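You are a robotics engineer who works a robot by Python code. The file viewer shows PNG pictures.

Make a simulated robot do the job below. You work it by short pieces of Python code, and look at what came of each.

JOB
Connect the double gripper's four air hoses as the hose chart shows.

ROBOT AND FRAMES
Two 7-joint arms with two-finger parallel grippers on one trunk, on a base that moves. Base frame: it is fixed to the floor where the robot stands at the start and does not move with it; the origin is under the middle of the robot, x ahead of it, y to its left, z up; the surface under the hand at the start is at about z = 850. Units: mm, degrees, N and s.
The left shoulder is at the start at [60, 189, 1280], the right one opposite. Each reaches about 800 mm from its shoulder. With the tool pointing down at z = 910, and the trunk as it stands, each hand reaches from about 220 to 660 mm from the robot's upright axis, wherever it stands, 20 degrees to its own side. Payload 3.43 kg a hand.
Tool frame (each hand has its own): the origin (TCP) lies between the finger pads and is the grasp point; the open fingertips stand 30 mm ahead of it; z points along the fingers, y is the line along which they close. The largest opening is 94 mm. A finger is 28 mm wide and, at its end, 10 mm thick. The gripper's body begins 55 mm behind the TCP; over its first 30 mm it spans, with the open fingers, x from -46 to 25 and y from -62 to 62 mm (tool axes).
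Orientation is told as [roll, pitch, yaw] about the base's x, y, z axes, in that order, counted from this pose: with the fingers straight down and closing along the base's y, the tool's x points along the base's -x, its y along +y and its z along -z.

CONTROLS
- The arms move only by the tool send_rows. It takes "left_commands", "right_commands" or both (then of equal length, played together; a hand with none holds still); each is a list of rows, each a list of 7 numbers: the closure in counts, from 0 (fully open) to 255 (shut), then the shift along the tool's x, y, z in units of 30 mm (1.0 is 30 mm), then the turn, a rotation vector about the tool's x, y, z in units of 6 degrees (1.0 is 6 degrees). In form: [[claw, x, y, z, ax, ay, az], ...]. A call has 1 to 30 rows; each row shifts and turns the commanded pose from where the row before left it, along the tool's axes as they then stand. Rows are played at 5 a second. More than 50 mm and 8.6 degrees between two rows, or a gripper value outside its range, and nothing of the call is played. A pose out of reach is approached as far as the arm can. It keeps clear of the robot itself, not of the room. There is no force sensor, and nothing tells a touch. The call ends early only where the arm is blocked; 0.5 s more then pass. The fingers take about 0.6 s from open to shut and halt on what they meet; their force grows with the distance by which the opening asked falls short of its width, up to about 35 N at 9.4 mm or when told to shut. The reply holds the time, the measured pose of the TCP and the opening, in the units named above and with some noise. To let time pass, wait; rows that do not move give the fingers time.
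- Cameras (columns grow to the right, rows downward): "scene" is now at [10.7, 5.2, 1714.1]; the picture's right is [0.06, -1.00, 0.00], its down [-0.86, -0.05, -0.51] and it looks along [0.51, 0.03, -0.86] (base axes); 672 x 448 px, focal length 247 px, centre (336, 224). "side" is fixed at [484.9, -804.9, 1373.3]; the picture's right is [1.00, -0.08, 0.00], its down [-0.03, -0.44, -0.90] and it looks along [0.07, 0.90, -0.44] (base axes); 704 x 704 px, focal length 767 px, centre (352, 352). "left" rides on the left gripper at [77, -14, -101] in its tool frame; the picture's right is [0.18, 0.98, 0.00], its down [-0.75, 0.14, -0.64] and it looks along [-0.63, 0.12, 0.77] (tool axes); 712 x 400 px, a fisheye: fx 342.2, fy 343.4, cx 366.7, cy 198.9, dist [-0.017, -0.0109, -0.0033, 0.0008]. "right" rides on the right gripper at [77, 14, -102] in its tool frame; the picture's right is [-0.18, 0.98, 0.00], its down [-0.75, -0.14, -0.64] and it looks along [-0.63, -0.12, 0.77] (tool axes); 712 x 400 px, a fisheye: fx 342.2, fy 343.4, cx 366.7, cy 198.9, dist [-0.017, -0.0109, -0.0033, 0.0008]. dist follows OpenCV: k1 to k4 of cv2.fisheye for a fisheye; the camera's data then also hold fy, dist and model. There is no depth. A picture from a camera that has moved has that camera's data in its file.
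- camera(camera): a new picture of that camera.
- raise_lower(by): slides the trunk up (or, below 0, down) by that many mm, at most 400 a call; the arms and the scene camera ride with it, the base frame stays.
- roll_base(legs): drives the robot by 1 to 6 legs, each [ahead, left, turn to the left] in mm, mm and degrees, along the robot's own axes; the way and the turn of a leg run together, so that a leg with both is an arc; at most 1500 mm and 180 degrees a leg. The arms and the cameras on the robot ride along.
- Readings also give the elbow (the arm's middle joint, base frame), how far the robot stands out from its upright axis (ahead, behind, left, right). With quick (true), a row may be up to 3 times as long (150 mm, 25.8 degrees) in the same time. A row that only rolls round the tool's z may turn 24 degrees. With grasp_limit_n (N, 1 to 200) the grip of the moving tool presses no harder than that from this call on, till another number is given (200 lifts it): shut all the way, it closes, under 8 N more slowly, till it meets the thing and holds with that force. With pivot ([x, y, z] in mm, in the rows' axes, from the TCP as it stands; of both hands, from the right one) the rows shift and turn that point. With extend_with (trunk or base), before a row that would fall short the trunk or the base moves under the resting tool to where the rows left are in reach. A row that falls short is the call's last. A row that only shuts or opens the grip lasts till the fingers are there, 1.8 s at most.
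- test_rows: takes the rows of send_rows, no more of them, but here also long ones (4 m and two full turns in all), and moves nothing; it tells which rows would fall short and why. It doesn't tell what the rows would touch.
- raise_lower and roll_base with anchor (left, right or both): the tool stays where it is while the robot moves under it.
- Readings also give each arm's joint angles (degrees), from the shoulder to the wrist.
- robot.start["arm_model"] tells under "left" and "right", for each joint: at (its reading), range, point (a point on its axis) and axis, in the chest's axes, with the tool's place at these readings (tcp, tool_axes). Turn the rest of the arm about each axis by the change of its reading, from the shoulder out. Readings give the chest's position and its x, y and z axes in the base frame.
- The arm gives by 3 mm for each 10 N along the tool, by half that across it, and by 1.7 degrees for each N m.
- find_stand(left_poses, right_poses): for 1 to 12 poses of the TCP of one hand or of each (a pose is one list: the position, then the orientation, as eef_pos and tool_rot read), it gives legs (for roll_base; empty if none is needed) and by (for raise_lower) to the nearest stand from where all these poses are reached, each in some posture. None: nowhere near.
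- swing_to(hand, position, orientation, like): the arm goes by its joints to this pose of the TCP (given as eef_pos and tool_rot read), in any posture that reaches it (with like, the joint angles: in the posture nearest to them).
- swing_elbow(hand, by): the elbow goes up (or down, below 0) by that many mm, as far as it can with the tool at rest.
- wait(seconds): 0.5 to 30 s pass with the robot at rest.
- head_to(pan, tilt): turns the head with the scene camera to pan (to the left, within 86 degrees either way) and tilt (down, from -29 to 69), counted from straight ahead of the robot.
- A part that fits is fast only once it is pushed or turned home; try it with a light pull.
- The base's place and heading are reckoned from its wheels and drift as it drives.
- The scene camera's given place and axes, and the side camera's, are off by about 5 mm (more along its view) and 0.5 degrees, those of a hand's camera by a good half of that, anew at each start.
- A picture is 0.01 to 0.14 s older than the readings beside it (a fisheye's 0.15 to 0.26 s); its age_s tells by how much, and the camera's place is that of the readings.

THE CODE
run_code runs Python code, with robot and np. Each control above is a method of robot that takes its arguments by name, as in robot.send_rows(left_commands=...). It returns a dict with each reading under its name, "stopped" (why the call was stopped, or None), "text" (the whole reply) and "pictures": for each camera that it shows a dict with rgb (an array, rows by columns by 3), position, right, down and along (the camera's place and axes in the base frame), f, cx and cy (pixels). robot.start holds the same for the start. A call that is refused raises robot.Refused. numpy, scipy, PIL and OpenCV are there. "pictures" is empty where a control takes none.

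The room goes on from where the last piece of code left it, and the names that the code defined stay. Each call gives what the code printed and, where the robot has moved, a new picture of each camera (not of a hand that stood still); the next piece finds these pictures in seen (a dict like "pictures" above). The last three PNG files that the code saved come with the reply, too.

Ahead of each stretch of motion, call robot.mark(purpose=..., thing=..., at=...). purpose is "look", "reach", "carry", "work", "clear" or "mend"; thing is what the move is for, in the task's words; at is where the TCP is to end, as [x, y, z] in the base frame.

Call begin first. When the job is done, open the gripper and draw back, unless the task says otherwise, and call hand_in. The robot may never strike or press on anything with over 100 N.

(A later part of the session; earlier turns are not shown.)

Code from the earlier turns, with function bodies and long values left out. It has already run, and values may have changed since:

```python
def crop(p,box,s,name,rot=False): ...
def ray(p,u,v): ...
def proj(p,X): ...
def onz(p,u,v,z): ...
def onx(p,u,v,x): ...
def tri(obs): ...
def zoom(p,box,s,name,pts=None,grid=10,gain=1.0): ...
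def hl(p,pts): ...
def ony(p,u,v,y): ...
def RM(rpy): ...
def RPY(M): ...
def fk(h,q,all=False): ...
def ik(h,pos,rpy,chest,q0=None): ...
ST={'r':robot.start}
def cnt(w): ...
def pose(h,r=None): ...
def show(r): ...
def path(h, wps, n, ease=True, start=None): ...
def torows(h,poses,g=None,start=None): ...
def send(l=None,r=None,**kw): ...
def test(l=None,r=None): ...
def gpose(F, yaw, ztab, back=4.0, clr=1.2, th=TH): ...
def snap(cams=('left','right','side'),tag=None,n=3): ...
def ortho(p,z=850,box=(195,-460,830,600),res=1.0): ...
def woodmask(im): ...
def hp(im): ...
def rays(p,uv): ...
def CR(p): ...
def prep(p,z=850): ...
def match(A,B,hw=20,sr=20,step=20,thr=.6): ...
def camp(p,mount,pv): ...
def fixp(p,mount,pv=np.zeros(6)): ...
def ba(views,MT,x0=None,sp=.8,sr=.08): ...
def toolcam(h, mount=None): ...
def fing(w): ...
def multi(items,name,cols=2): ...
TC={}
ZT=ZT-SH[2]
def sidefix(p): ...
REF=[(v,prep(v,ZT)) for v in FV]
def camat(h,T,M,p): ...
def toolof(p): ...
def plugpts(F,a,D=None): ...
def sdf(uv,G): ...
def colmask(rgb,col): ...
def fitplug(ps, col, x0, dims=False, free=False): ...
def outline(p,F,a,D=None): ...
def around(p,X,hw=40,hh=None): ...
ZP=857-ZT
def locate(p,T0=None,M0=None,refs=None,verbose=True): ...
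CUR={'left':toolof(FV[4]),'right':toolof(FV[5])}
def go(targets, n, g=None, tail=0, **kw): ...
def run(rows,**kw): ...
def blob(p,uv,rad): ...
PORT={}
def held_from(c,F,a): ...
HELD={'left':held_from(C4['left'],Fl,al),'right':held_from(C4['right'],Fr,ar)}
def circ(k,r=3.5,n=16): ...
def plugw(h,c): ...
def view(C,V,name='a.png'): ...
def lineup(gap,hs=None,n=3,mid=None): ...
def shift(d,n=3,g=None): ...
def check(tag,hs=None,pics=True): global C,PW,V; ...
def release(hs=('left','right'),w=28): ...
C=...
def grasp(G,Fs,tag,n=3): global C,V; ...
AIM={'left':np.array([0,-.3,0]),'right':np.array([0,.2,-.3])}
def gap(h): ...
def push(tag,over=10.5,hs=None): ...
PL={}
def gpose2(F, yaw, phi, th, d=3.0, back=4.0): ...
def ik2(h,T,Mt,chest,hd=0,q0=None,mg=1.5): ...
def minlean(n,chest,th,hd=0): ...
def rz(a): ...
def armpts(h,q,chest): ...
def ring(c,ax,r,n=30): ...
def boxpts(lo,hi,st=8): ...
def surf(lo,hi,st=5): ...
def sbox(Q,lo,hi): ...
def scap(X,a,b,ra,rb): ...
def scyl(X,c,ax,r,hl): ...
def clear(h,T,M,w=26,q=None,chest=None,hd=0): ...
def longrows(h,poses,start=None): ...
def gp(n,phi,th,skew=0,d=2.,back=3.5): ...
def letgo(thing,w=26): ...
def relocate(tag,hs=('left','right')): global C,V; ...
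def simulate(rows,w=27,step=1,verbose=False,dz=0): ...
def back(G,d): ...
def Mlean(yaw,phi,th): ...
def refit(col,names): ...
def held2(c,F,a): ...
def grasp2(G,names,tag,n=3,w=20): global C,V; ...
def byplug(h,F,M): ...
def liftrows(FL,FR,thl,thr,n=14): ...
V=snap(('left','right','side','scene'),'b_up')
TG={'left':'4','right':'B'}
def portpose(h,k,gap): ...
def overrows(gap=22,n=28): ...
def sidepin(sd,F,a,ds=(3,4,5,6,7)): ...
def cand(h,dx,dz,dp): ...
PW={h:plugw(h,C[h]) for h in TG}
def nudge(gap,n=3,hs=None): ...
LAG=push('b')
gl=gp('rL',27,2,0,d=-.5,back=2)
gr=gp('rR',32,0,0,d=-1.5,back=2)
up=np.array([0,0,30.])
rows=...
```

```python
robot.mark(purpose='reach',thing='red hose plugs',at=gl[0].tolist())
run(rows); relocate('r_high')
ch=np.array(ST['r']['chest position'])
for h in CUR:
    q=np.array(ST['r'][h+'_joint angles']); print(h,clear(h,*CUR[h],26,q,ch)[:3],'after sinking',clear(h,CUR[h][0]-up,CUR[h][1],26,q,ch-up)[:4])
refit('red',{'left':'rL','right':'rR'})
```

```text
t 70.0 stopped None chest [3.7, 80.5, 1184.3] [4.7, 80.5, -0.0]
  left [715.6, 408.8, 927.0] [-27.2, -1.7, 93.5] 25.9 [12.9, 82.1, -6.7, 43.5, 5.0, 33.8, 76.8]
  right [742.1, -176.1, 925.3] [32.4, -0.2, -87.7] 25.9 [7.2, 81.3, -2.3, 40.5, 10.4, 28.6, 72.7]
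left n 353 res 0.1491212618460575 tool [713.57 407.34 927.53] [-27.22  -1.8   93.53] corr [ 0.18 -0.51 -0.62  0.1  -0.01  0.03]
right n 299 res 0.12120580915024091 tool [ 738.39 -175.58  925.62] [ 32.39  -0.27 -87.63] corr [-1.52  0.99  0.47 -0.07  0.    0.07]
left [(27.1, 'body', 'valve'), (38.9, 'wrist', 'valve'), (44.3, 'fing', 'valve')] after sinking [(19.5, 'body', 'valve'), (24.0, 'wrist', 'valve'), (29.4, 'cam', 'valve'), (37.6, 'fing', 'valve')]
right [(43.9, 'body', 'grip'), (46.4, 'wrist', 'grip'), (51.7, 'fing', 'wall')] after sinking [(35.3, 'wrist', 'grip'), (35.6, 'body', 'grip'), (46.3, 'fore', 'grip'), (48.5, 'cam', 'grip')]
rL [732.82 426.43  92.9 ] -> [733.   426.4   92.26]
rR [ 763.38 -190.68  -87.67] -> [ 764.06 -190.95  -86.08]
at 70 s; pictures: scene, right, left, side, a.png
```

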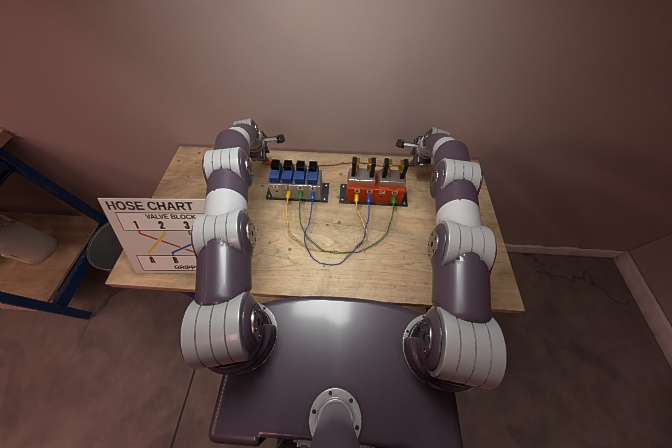

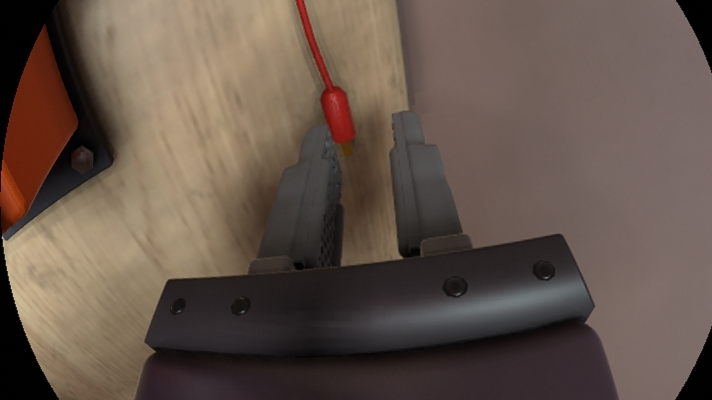

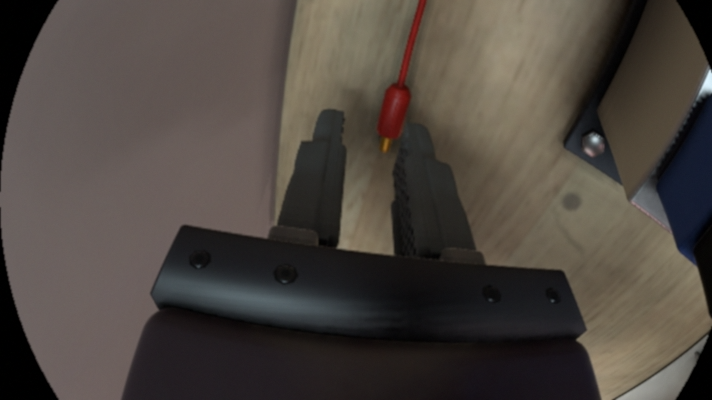

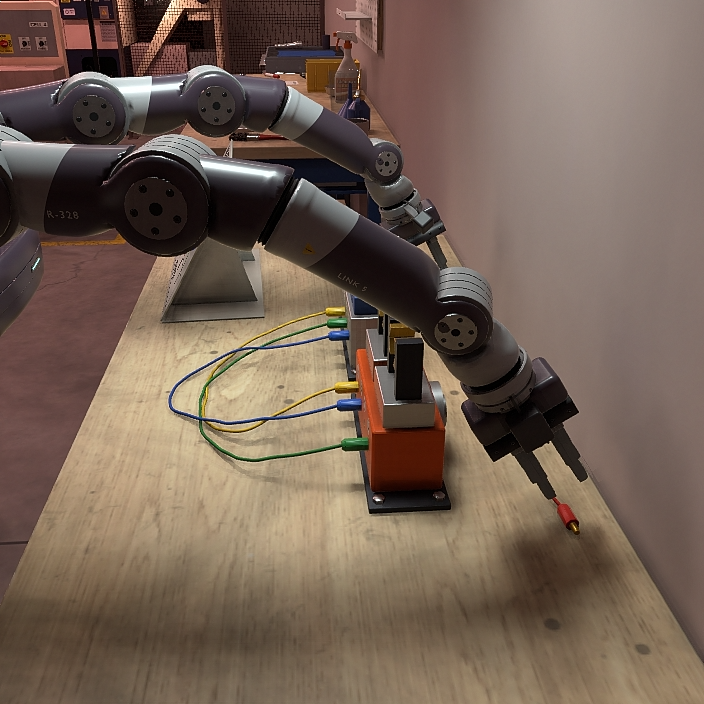

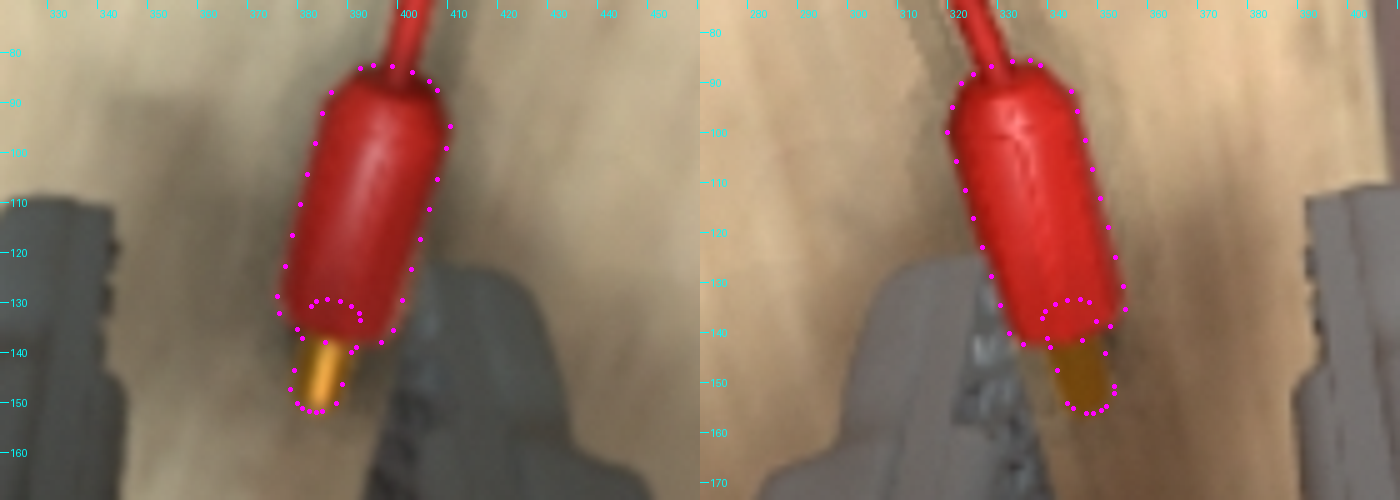

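```python
for h in C: REF.append((C[h],prep(C[h],ZT)))
r=robot.raise_lower(by=-30); ST['r']=r; show(r); relocate('r_mid')
gl=gp('rL',27,2,0.3,d=-2.5,back=2); gr=gp('rR',32,0,-1,d=-4,back=2)
rows=go({'left':[gl],'right':[gr]},3,[cnt(20)]*3)
simulate(rows,20); t=test(rows['left'],rows['right'])
if 'every row is in reach' in t['text']:
    run(rows); relocate('r_down'); refit('red',{'left':'rL','right':'rR'})
    for h,n in (('left','rL'),('right','rR')):
        T,M=CUR[h]; print(h,'plug mid in tool',M.T@(PL[n][1]-15*PL[n][2]-T),M.T@PL[n][2])
```

```text
t 71.1 stopped None chest [3.9, 82.0, 1158.2] [4.7, 80.5, -0.0]
  left [717.1, 409.1, 897.1] [-27.2, -1.7, 93.5] 25.9 [12.9, 83.0, -7.1, 43.1, 5.0, 33.7, 76.8]
  right [741.1, -175.7, 896.9] [32.6, -0.3, -87.6] 25.9 [7.2, 81.9, -2.2, 39.9, 10.5, 28.5, 72.6]
left n 254 res 0.178627534428415 tool [713.26 407.74 897.18] [-27.21  -1.69  93.53] corr [-1.81  0.1  -0.44 -0.01 -0.01  0.03]
right n 207 res 0.10558312551961585 tool [ 738.15 -175.6   895.5 ] [ 32.54  -0.33 -87.57] corr [ 0.75 -0.42 -1.72 -0.03  0.06  0.03]
left [((20.0, 'body', 'valve'), 0, np.float64(0.0)), ((20.1, 'body', 'valve'), 1, np.float64(0.0)), ((20.2, 'body', 'valve'), 2, np.float64(0.0))] max ik err 0.0
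right [((35.0, 'wrist', 'grip'), 0, np.float64(0.0)), ((35.1, 'wrist', 'grip'), 1, np.float64(0.0)), ((35.4, 'wrist', 'grip'), 2, np.float64(0.0))] max ik err 0.0
every row is in reach
t 72.1 stopped None chest [3.6, 81.7, 1158.5] [4.7, 80.5, -0.0]
  left [720.6, 411.1, 887.1] [-27.0, -1.7, 93.6] 20.2 [12.9, 88.6, -8.9, 36.0, 4.6, 37.2, 77.3]
  right [747.3, -178.9, 888.0] [31.7, 0.3, -87.2] 19.7 [7.5, 90.7, -6.8, 29.7, 9.9, 35.4, 73.3]
left n 216 res 0.17215644159374094 tool [717.86 408.67 886.7 ] [-27.09  -1.81  93.6 ] corr [ 1.1  -1.07 -0.48  0.12 -0.08 -0.  ]
right n 179 res 0.10646681561397602 tool [ 744.92 -177.15  886.89] [ 31.69   0.3  -87.14] corr [0.57 1.65 0.29 0.   0.01 0.06]
rL [733.   426.4   92.26] -> [732.43 426.    94.62]
rR [ 764.06 -190.95  -86.08] -> [ 762.61 -190.86  -89.61]
left plug mid in tool [-0.45 -0.62 33.71] [-1.    0.03  0.02]
right plug mid in tool [ 0.25 -0.7  34.7 ] [-1.   -0.03 -0.03]
at 72 s; pictures: scene, right, left, side, a.png
```

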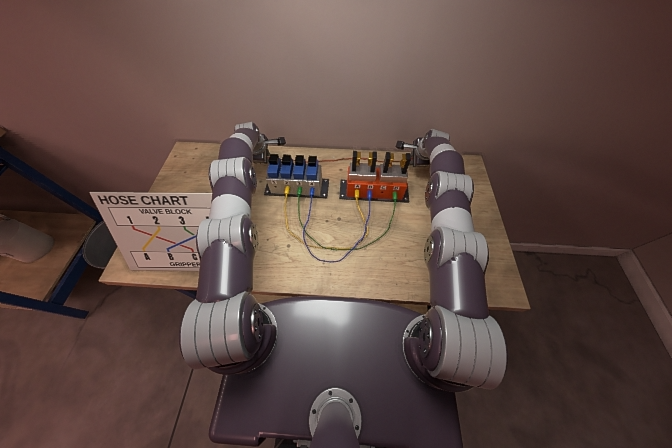

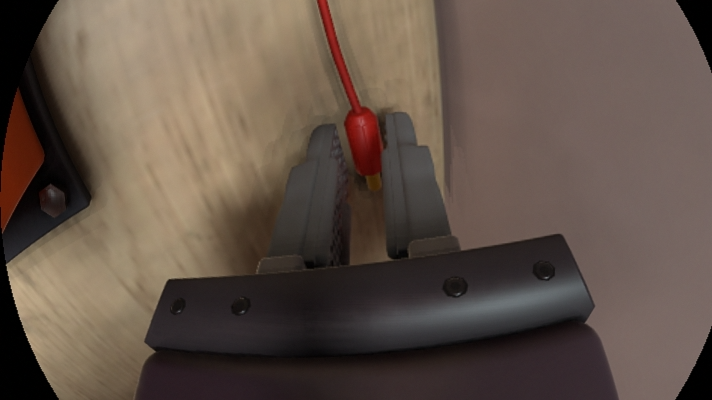

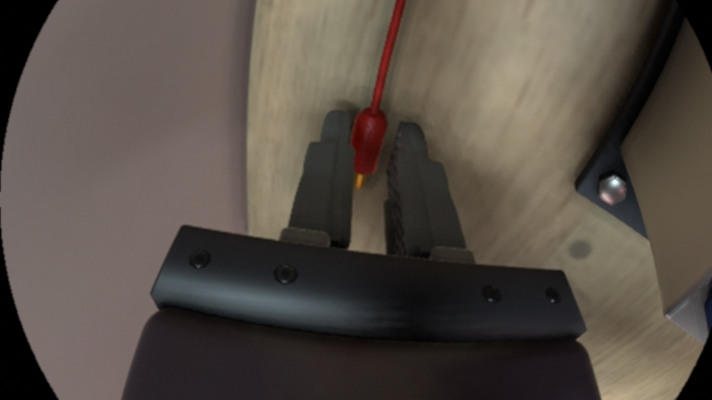

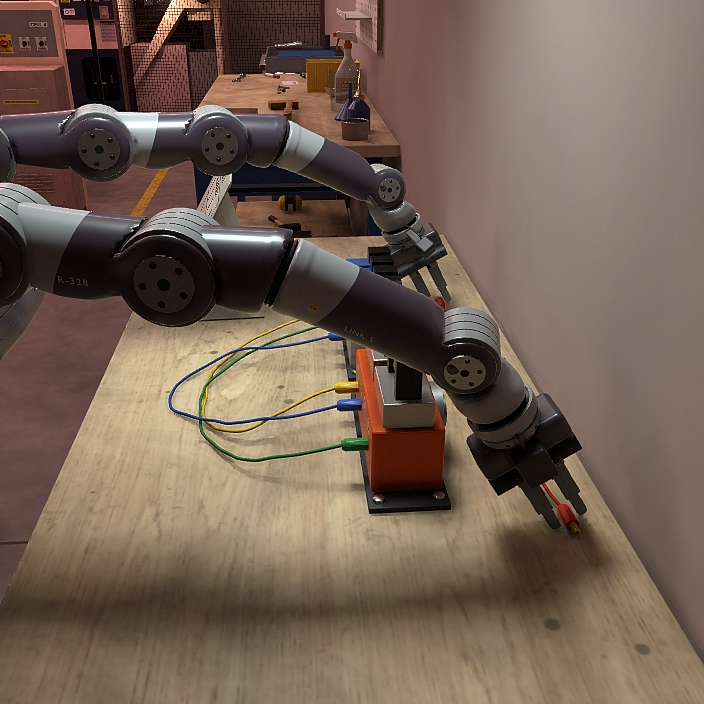

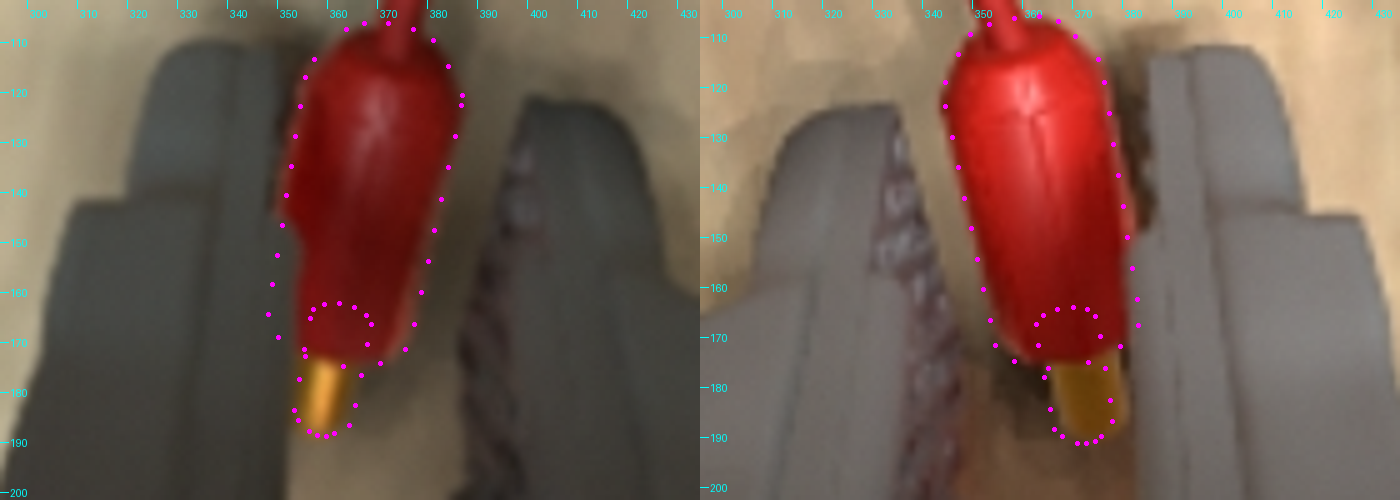

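```python
def setpl(n,x,y,yaw): PL[n]=(np.array([x,y,yaw,857.,7.05,30,13,3]),np.array([x,y,ZT+ZP]),np.array([np.cos(np.radians(yaw)),np.sin(np.radians(yaw)),0]))
setpl('rL',732.9,426.4,92.5); setpl('rR',763.6,-190.8,-87.2)
robot.mark(purpose='reach',thing='red hose plugs',at=gl[0].tolist())
G={}
for h,n,d in (('left','rL',0.3),('right','rR',-0.7)):
    T,M=CUR[h]; m=M.T@(PL[n][1]-15*PL[n][2]-T); G[h]=(T+M@[0,m[1]*.7,m[2]-(30-d)],M); print(h,m,G[h][0]-T)
rows=go({h:[G[h]] for h in G},2,tail=1)
for h in rows: rows[h]+=[[255,0,0,0,0,0,0]]
t=test(rows['left'],rows['right'])
run(rows); relocate('r_pinch')
for h,n in (('left','rL'),('right','rR')): HELD[h]=held2(C[h],*PL[n][1:]); print(h,'aim',G[h][0],'is',CUR[h][0])
sd=sidefix(V['side'])
multi([(V[h],(300,100,440,220),5,dict(pts=outline(TC[h],*HELD[h])[::2],gain=1.7)) for h in G]+[(sd,around(sd,plugw(h,C[h])[0],29,25),12,dict(gain=1.6)) for h in G],'a.png')
```

```text
left [-0.81 -0.56 33.69] [ 2.15  0.24 -3.37]
right [ 0.28 -0.39 34.89] [ 1.97  0.12 -3.71]
every row is in reach
t 73.5 stopped None chest [0.7, 80.4, 1157.9] [4.7, 80.5, -0.0]
  left [723.4, 411.0, 886.4] [-27.2, -2.2, 93.6] 11.3 [12.7, 91.7, -10.2, 31.7, 3.7, 39.8, 78.0]
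  right [749.8, -177.4, 887.9] [32.3, 0.6, -87.3] 0.0 [7.4, 93.2, -8.1, 26.7, 9.7, 36.8, 73.9]
left n 267 res 0.16746067309426046 tool [719.43 408.95 886.41] [-27.08  -2.23  93.51] corr [-1.23  0.38  0.42  0.02  0.12 -0.08]
right n 175 res 0.10272148364077158 tool [ 746.9  -176.94  887.28] [ 32.25   0.59 -87.29] corr [-0.51 -1.28  0.49 -0.01  0.05  0.01]
held [-15.41   0.    33.73] [-1.   -0.    0.04] moved [0.81 0.03 0.  ]
left aim [720.01 408.91 883.33] is [719.43 408.95 886.41]
held [-14.97   0.    35.62] [-1.    0.   -0.01] moved [3.1  0.13 0.  ]
right aim [ 746.88 -177.04  883.18] is [ 746.9  -176.94  887.28]
at 74 s; pictures: scene, right, left, side, a.png
```

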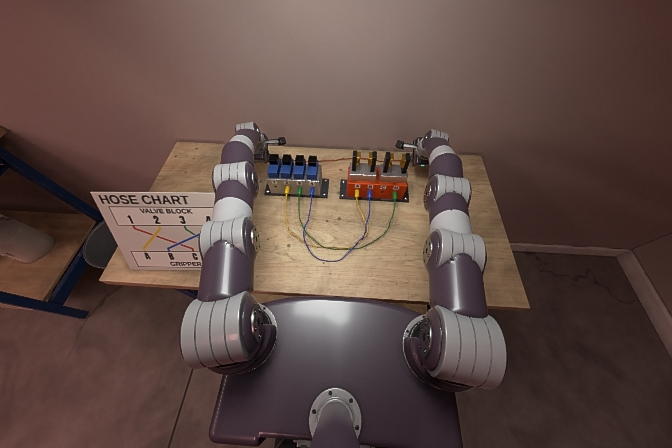

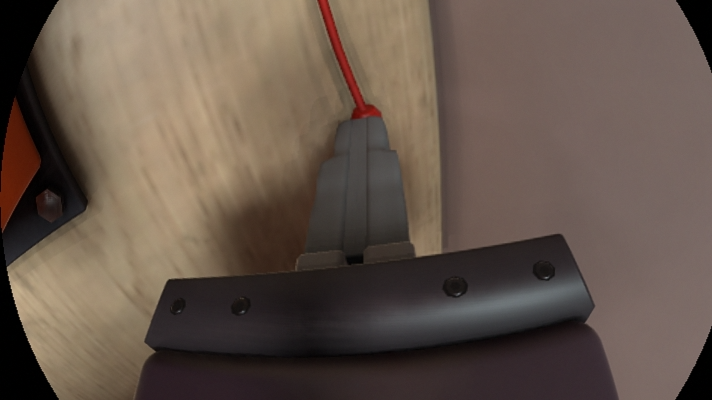

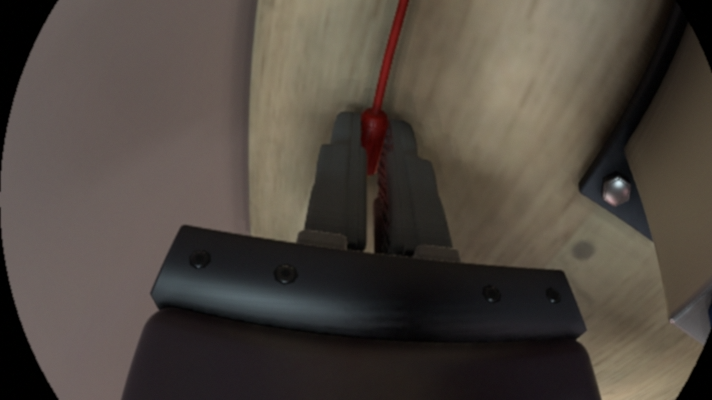

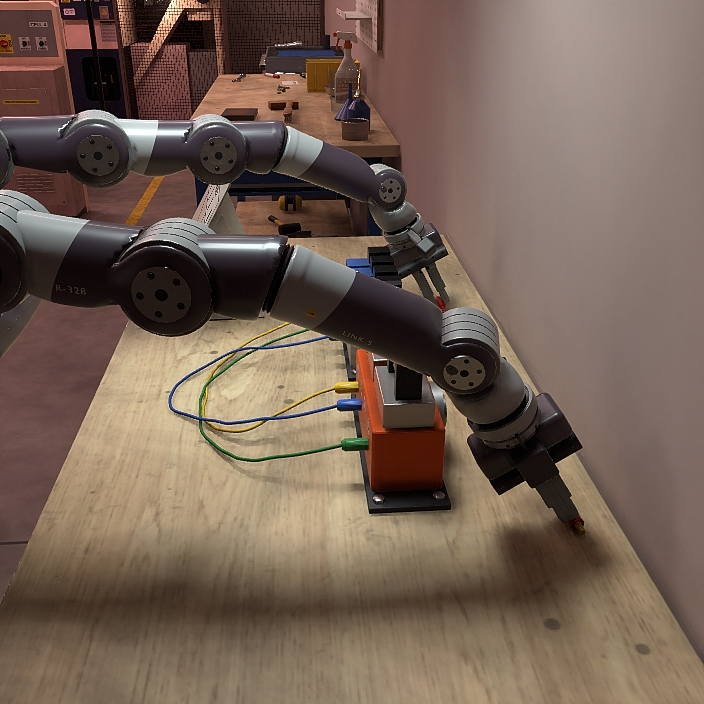

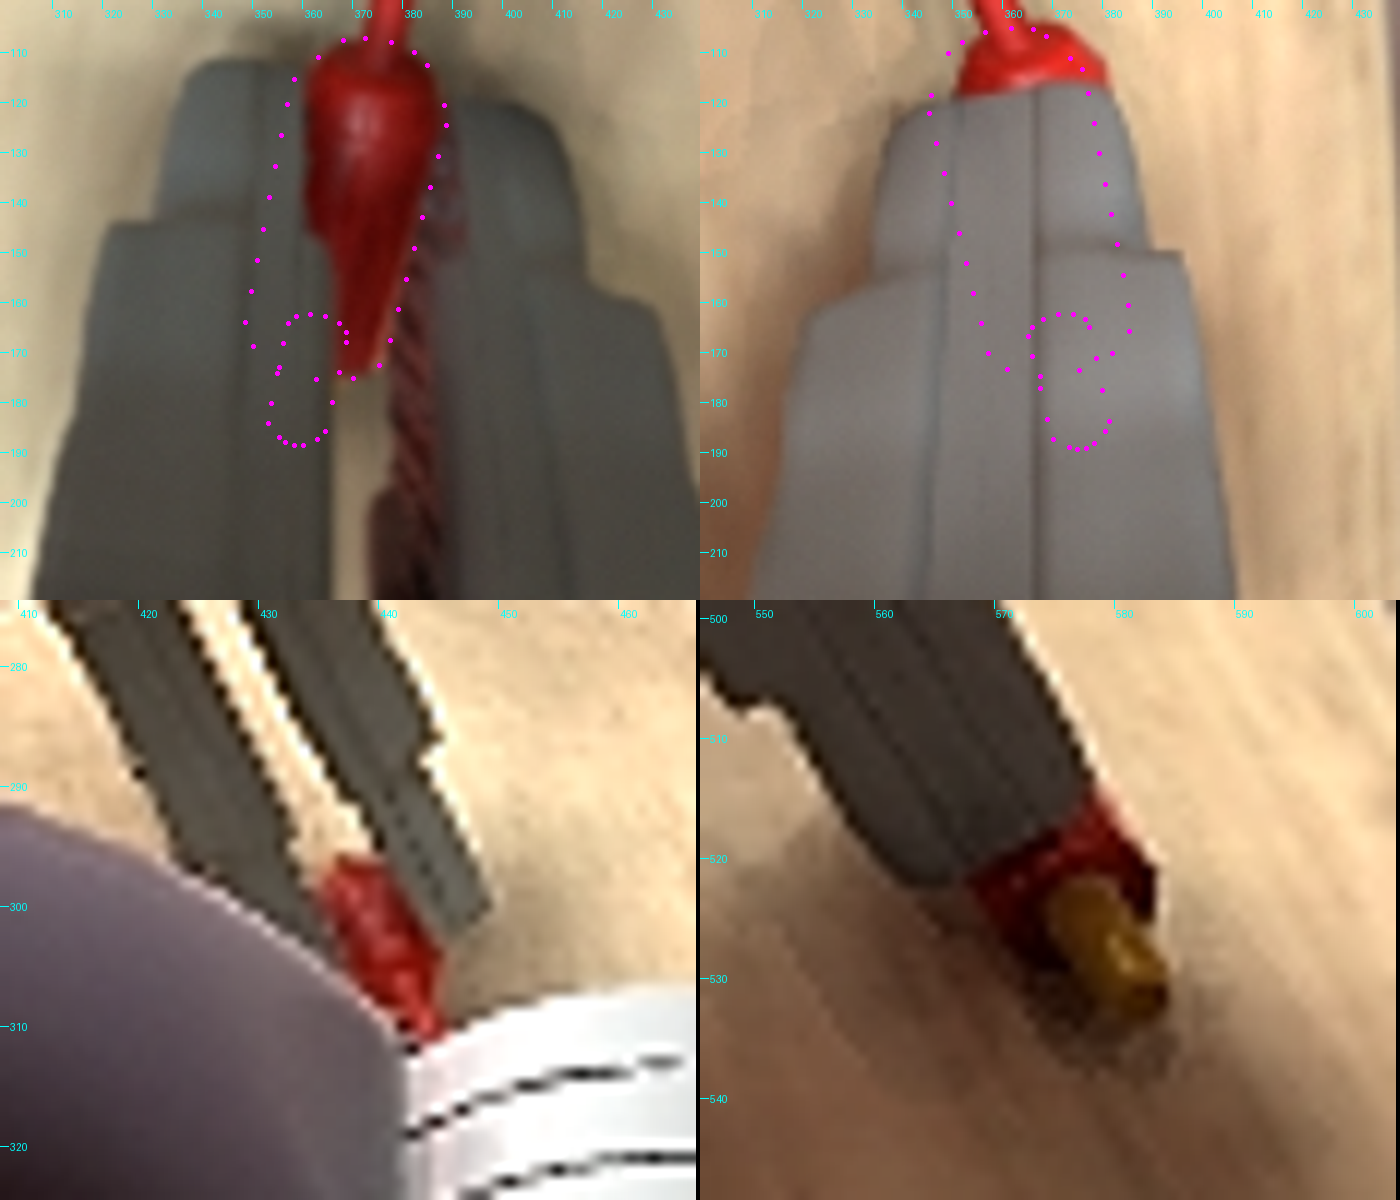

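```python
sd=sidefix(V['side'])
x,(F,a,_)=fitplug([sd],'red',[768,-191,-87]); print('tip',onz(sd,581.3,530.5,857),'rear',onz(C['right'],362,111,857))
EDGE=np.array([0,-10,30.])
def byedge(x,z,phi,y=-176.5,yaw=-88):
    M=Mlean(yaw,phi,0); return np.array([x,y,z])-M@EDGE,M
T,M=CUR['right']; print('edge now',T+M@EDGE)
CUR['right']=(T+[0,0,-4.0],M)   # the commanded pose lies 4 mm under the real one
rows=go({'right':[(*byedge(758,870,36),2.),(*byedge(780,872,45),2.5),(*byedge(785,862,46),1.),(*byedge(785,852,46),1.2)]},8)
simulate(rows,0,verbose=True); t=test(None,rows['right'])
```

```text
tip [ 769.86 -201.55  857.  ] rear [ 766.7  -161.86  857.  ]
edge now [ 754.43 -176.26  856.58]
right 0 [ 747. -177.  888.] [ 7. 90. -6. 31. 11. 33. 73.] 0.0 (37.2, 'wrist', 'grip')
right 1 [ 748. -177.  897.] [ 7. 85. -4. 36. 12. 29. 72.] 0.0 (37.1, 'wrist', 'grip')
right 2 [ 749. -177.  900.] [ 7. 82. -1. 39. 14. 24. 70.] 0.0 (34.5, 'wrist', 'grip')
right 3 [ 757. -177.  900.] [ 7. 82.  1. 39. 19. 19. 65.] 0.0 (31.7, 'wrist', 'grip')
right 4 [ 765. -177.  900.] [ 7. 82.  3. 37. 25. 15. 59.] 0.0 (29.9, 'wrist', 'grip')
right 5 [ 770. -177.  891.] [ 7. 86.  2. 33. 27. 15. 58.] 0.0 (26.8, 'fing', 'wall')
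right 6 [ 770. -177.  883.] [ 7. 87.  2. 32. 27. 15. 58.] 0.0 (26.6, 'fing', 'wall')
right 7 [ 770. -177.  880.] [ 7. 88.  1. 31. 26. 15. 58.] 0.0 (26.7, 'fing', 'wall')
right [((26.6, 'fing', 'wall'), 6, np.float64(0.0)), ((26.7, 'fing', 'wall'), 7, np.float64(0.0)), ((26.8, 'fing', 'wall'), 5, np.float64(0.0)), ((29.9, 'wrist', 'grip'), 4, np.float64(0.0))] max ik err 0.0
every row is in reach
at 74 s; pictures: scene, side
```

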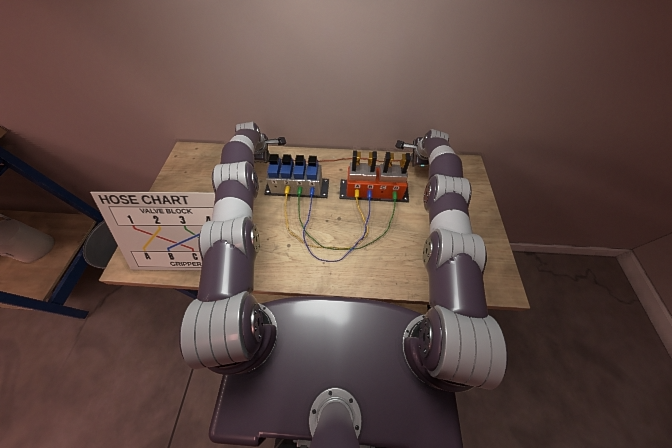

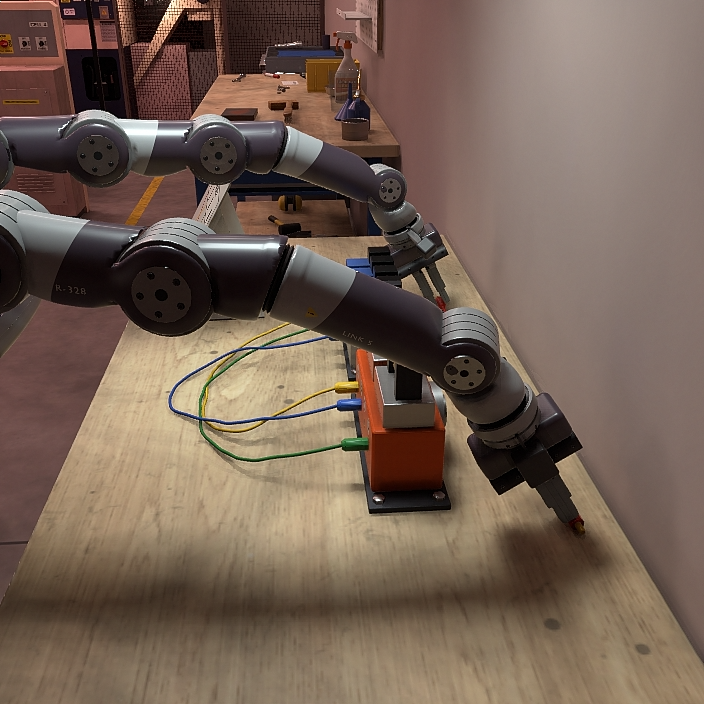

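```python
rows=go({'right':[(*byedge(757,870,36),2.),(*byedge(781,873,45),2.5),(*byedge(787,863,47),1.),(*byedge(787,852.5,47),1.2)]},8)
t=test(None,rows['right'])
if 'every row is in reach' in t['text']:
    robot.mark(purpose='mend',thing='red hose plug that slipped from the pinch: rake it into reach',at=byedge(787,852.5,47)[0].tolist())
    run(rows); relocate('r_behind')
    T,M=CUR['right']; print('edge',T+M@EDGE)
    sd=sidefix(V['side']); zoom(sd,(520,460,640,560),10,'a.png',gain=1.6)
```

```text
every row is in reach
t 75.7 stopped None chest [2.9, 80.4, 1158.7] [4.7, 80.5, -0.0]
  left [725.5, 410.6, 885.9] [-27.3, -2.2, 93.6] 11.2 [12.8, 91.3, -10.0, 32.1, 3.7, 39.4, 78.0]
  right [773.2, -176.3, 877.9] [46.3, 0.0, -87.8] 0.0 [7.4, 87.7, 1.7, 31.8, 28.8, 14.3, 55.2]
left n 258 res 0.15472015850629264 tool [721.2  409.21 886.53] [-27.23  -2.22  93.53] corr [-0.32  0.65  0.62  0.02  0.07 -0.06]
right n 21 res 0.12194419575471233 tool [ 770.74 -176.75  878.  ] [ 46.32   0.01 -87.83] corr [ 0.43 -0.91  0.72  0.01 -0.02 -0.03]
edge [ 785.52 -176.18  850.05]
at 76 s; pictures: scene, right, side, a.png
```

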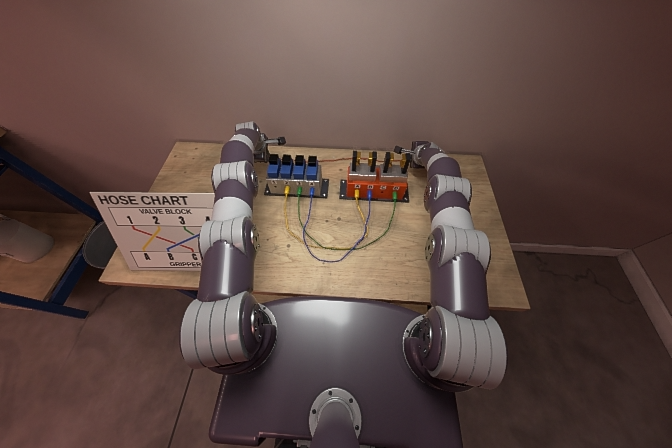

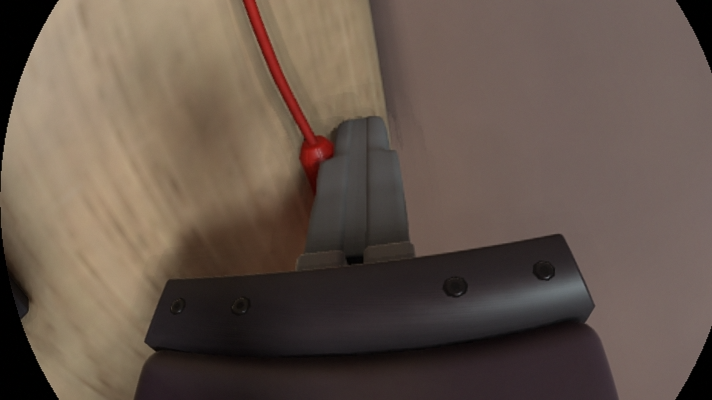

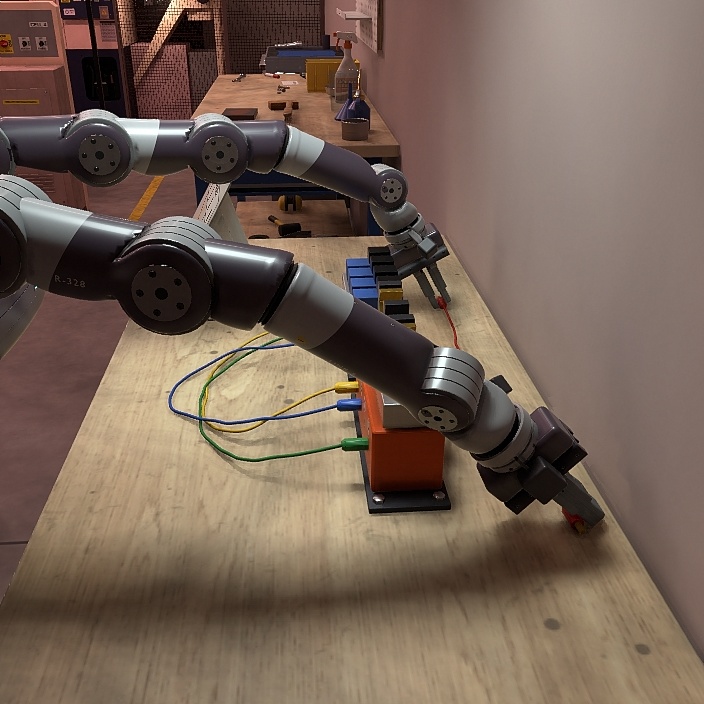

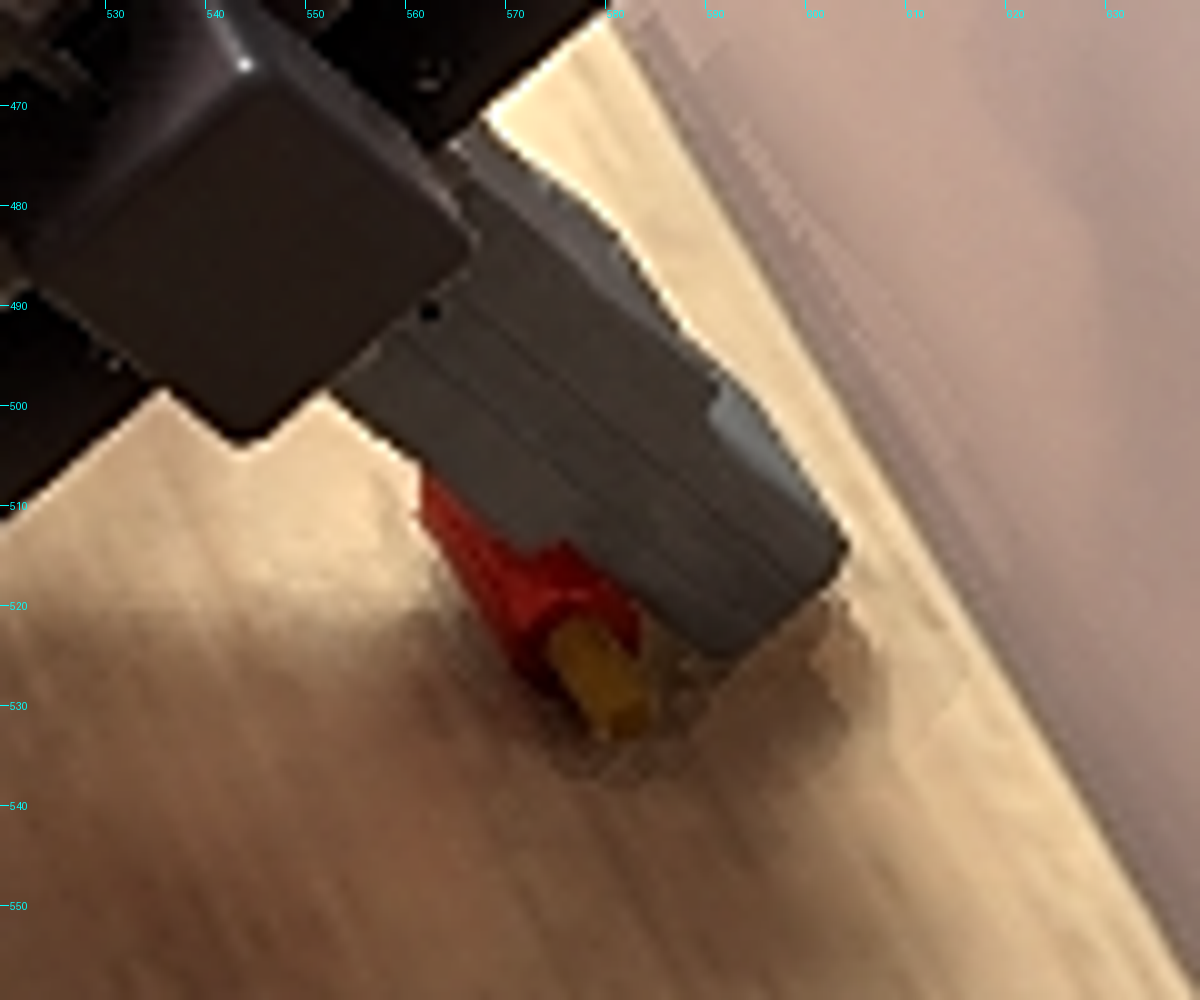

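```python
HELD['left']=held2(C['left'],*PL['rL'][1:])
FL=plugw('left',C['left'])[0]; print(FL)
T,M=CUR['left']; CUR['left']=(T+[0,0,-2.5],M)
rows=go({'left':[(*byplug('left',[728,424,858.5],Mlean(93.5,26,2.2)),1.5),(*byplug('left',[704,419,859],Mlean(95,19,2.2)),4.),(*byplug('left',[676,416,858.3],Mlean(96,12.5,2.2)),4.5)],
         'right':[(*byedge(776,853,43,-176),1.5),(*byedge(735,853,29.5,-173,-89),4.),(*byedge(686,853,15,-171,-90),4.5)]},12)
simulate(rows,8); t=test(rows['left'],rows['right'])
if 'every row is in reach' in t['text']:
    robot.mark(purpose='carry',thing='red hose: draw it within upright reach',at=byedge(686,853,15,-171,-90)[0].tolist())
    run(rows); relocate('r_dragged')
    T,M=CUR['right']; print('edge',T+M@EDGE,'left plug',plugw('left',C['left']))
    sd=sidefix(V['side']); zoom(sd,(430,450,550,550),10,'a.png',gain=1.6)
```

```text
held [-15.23   0.    33.9 ] [-1.    0.    0.04] moved [2.75 0.11 0.  ]
[735.68 426.52 857.  ]
left [((8.6, 'body', 'valve'), 10, np.float64(0.0)), ((8.6, 'body', 'valve'), 11, np.float64(0.0)), ((9.2, 'body', 'valve'), 9, np.float64(0.0)), ((9.6, 'body', 'valve'), 8, np.float64(0.0))] max ik err 0.0
right [((24.5, 'fing', 'wall'), 0, np.float64(0.0)), ((25.0, 'body', 'grip'), 11, np.float64(0.0)), ((25.2, 'body', 'grip'), 10, np.float64(0.0)), ((25.7, 'body', 'grip'), 9, np.float64(0.0))] max ik err 0.0
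every row is in reach
t 78.5 stopped None chest [3.5, 81.1, 1159.6] [4.7, 80.5, -0.0]
  left [671.1, 400.7, 888.3] [-12.4, -1.9, 96.7] 0.0 [11.8, 84.6, -8.5, 39.9, -0.9, 51.4, 85.2]
  right [692.3, -169.9, 885.8] [15.1, -0.4, -90.1] 0.0 [6.1, 83.8, -5.8, 38.4, 1.7, 48.4, 83.1]
left n 143 res 0.13902838040887533 tool [670.91 397.81 890.39] [-12.59  -1.95  96.79] corr [ 4.1  -1.5   1.46  0.08 -0.18  0.09]
right n 584 res 0.13859953635983668 tool [ 689.25 -171.37  885.87] [ 15.58  -0.39 -90.08] corr [-0.58 -1.02 -0.03  0.01 -0.48  0.03]
edge [ 687.68 -171.58  854.28] left plug (array([676.31, 414.91, 857.85]), array([-0.11,  0.99, -0.01]))
at 78 s; pictures: scene, right, left, side, a.png
```

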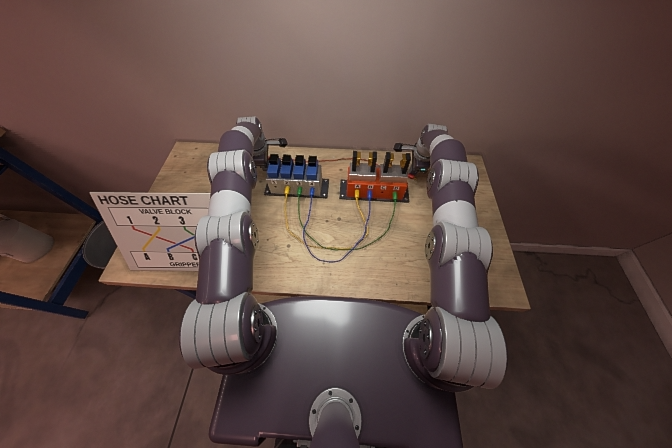

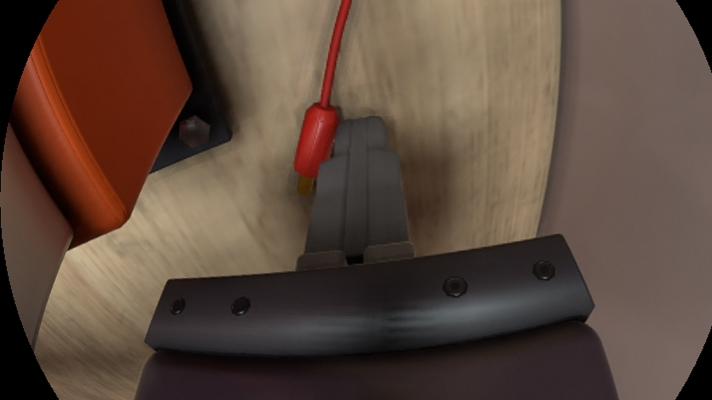

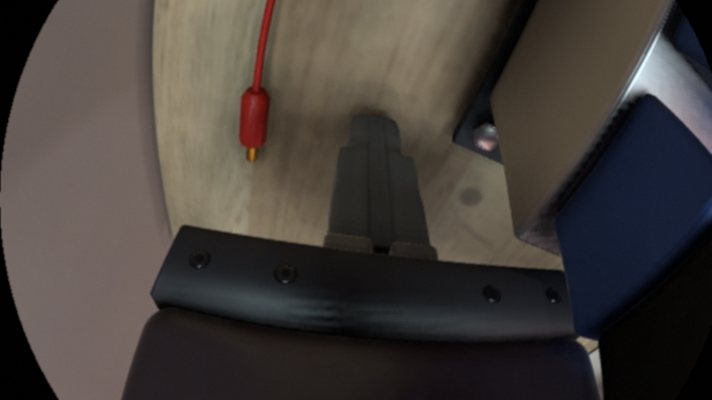

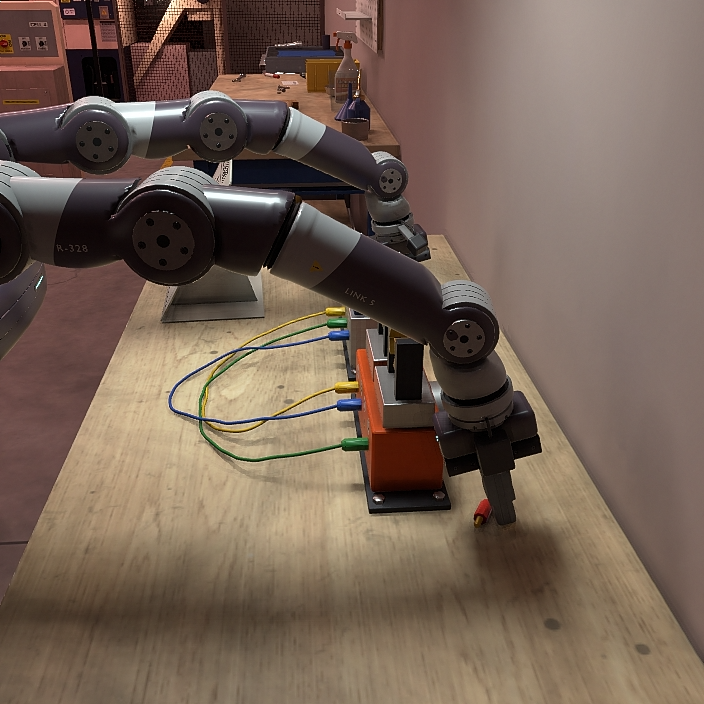

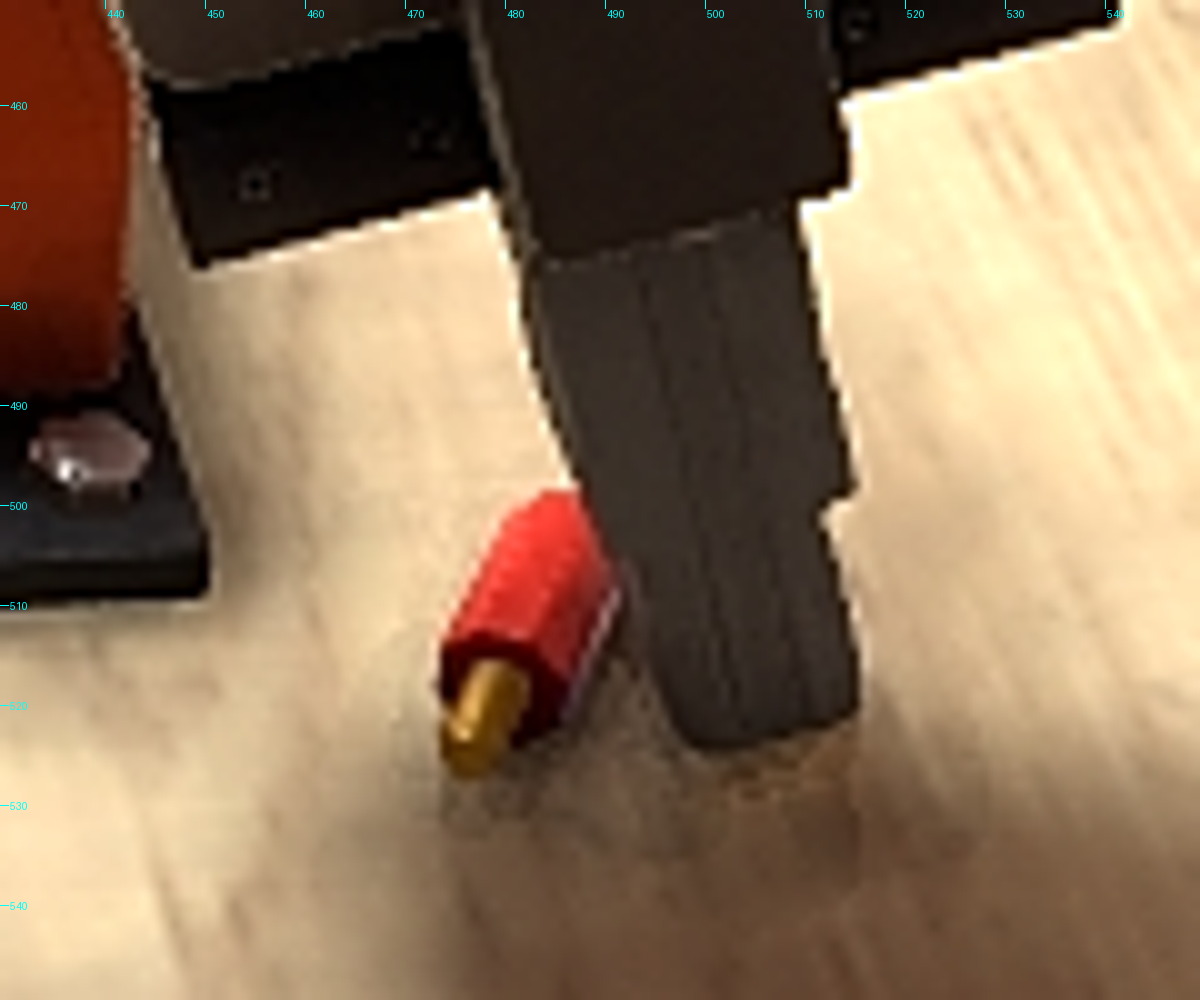

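```python
x,(F,a,_)=fitplug([C['left']],'red',[735,424,90]); PL['rL']=(x,F,a); print(x[:3])
x,(F,a,_)=fitplug([C['right'],sd],'red',[668,-174,-115]); PL['rR']=(x,F,a); print(x[:3])
multi([(p,around(p,PL[n][1]-8*PL[n][2],50,50),5,dict(pts=outline(p,*PL[n][1:])[::2],gain=1.5)) for p,n in ((C['left'],'rL'),(C['right'],'rR'),(sd,'rR'))],'a.png',3)
ch=np.array(ST['r']['chest position'])
for sk in (10,15,20,25):
  for th in (4,6):
    T,M=gp('rR',10,th,sk,d=2.8); q,e=ik2('right',T,M,ch); print(sk,th,round(e,1),clear('right',T,M,32,q,ch)[:4])
EDL=np.array([0,10,30.])
def byedgeL(x,z,phi,y,yaw=91):
    M=Mlean(yaw,phi,0); return np.array([x,y,z])-M@EDL,M
for ph in (34,36,38,40):
    T,M=byedgeL(PL['rL'][1][0]+17,852,ph,411); q,e=ik2('left',T,M,ch,q0=ST['r']['left_joint angles']); print(ph,round(e,1),clear('left',T,M,0,q,ch)[:4])
```

```text
[735.87 425.82  92.8 ]
[ 669.98 -173.59 -120.08]
10 4 7.5 [(-6.7, 'body', 'grip'), (3.8, 'fing', 'grip'), (9.5, 'wrist', 'grip'), (23.1, 'fore', 'grip')]
10 6 11.0 [(-6.8, 'body', 'grip'), (3.9, 'fing', 'grip'), (8.4, 'wrist', 'grip'), (19.8, 'fore', 'grip')]
15 4 4.5 [(-6.1, 'body', 'grip'), (3.3, 'fing', 'grip'), (9.0, 'wrist', 'grip'), (24.6, 'fore', 'grip')]
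15 6 7.1 [(-8.7, 'body', 'grip'), (2.0, 'fing', 'grip'), (7.0, 'wrist', 'grip'), (21.1, 'fore', 'grip')]
20 4 1.9 [(-3.3, 'body', 'grip'), (6.9, 'fing', 'grip'), (9.0, 'wrist', 'grip'), (26.2, 'fore', 'grip')]
20 6 3.6 [(-6.4, 'body', 'grip'), (4.1, 'fing', 'grip'), (6.0, 'wrist', 'grip'), (22.5, 'fore', 'grip')]
25 4 0.0 [(0.4, 'body', 'grip'), (7.7, 'fing', 'grip'), (9.6, 'wrist', 'grip'), (27.7, 'fore', 'grip')]
25 6 0.5 [(-2.3, 'body', 'grip'), (5.7, 'wrist', 'grip'), (7.6, 'fing', 'grip'), (24.1, 'fore', 'grip')]
34 0.3 [(-11.3, 'elbow', 'chart'), (-3.0, 'fore', 'chart'), (4.1, 'upper', 'chart'), (28.4, 'body', 'valve')]
36 0.0 [(14.5, 'elbow', 'chart'), (19.6, 'fore', 'chart'), (24.9, 'upper', 'chart'), (27.3, 'body', 'valve')]
38 0.0 [(25.3, 'elbow', 'chart'), (27.0, 'body', 'valve'), (27.2, 'fore', 'chart'), (27.8, 'wrist', 'valve')]
40 0.0 [(25.9, 'wrist', 'valve'), (26.9, 'body', 'valve'), (27.6, 'fore', 'chart'), (28.9, 'cam', 'valve')]
at 78 s; pictures: a.png
```

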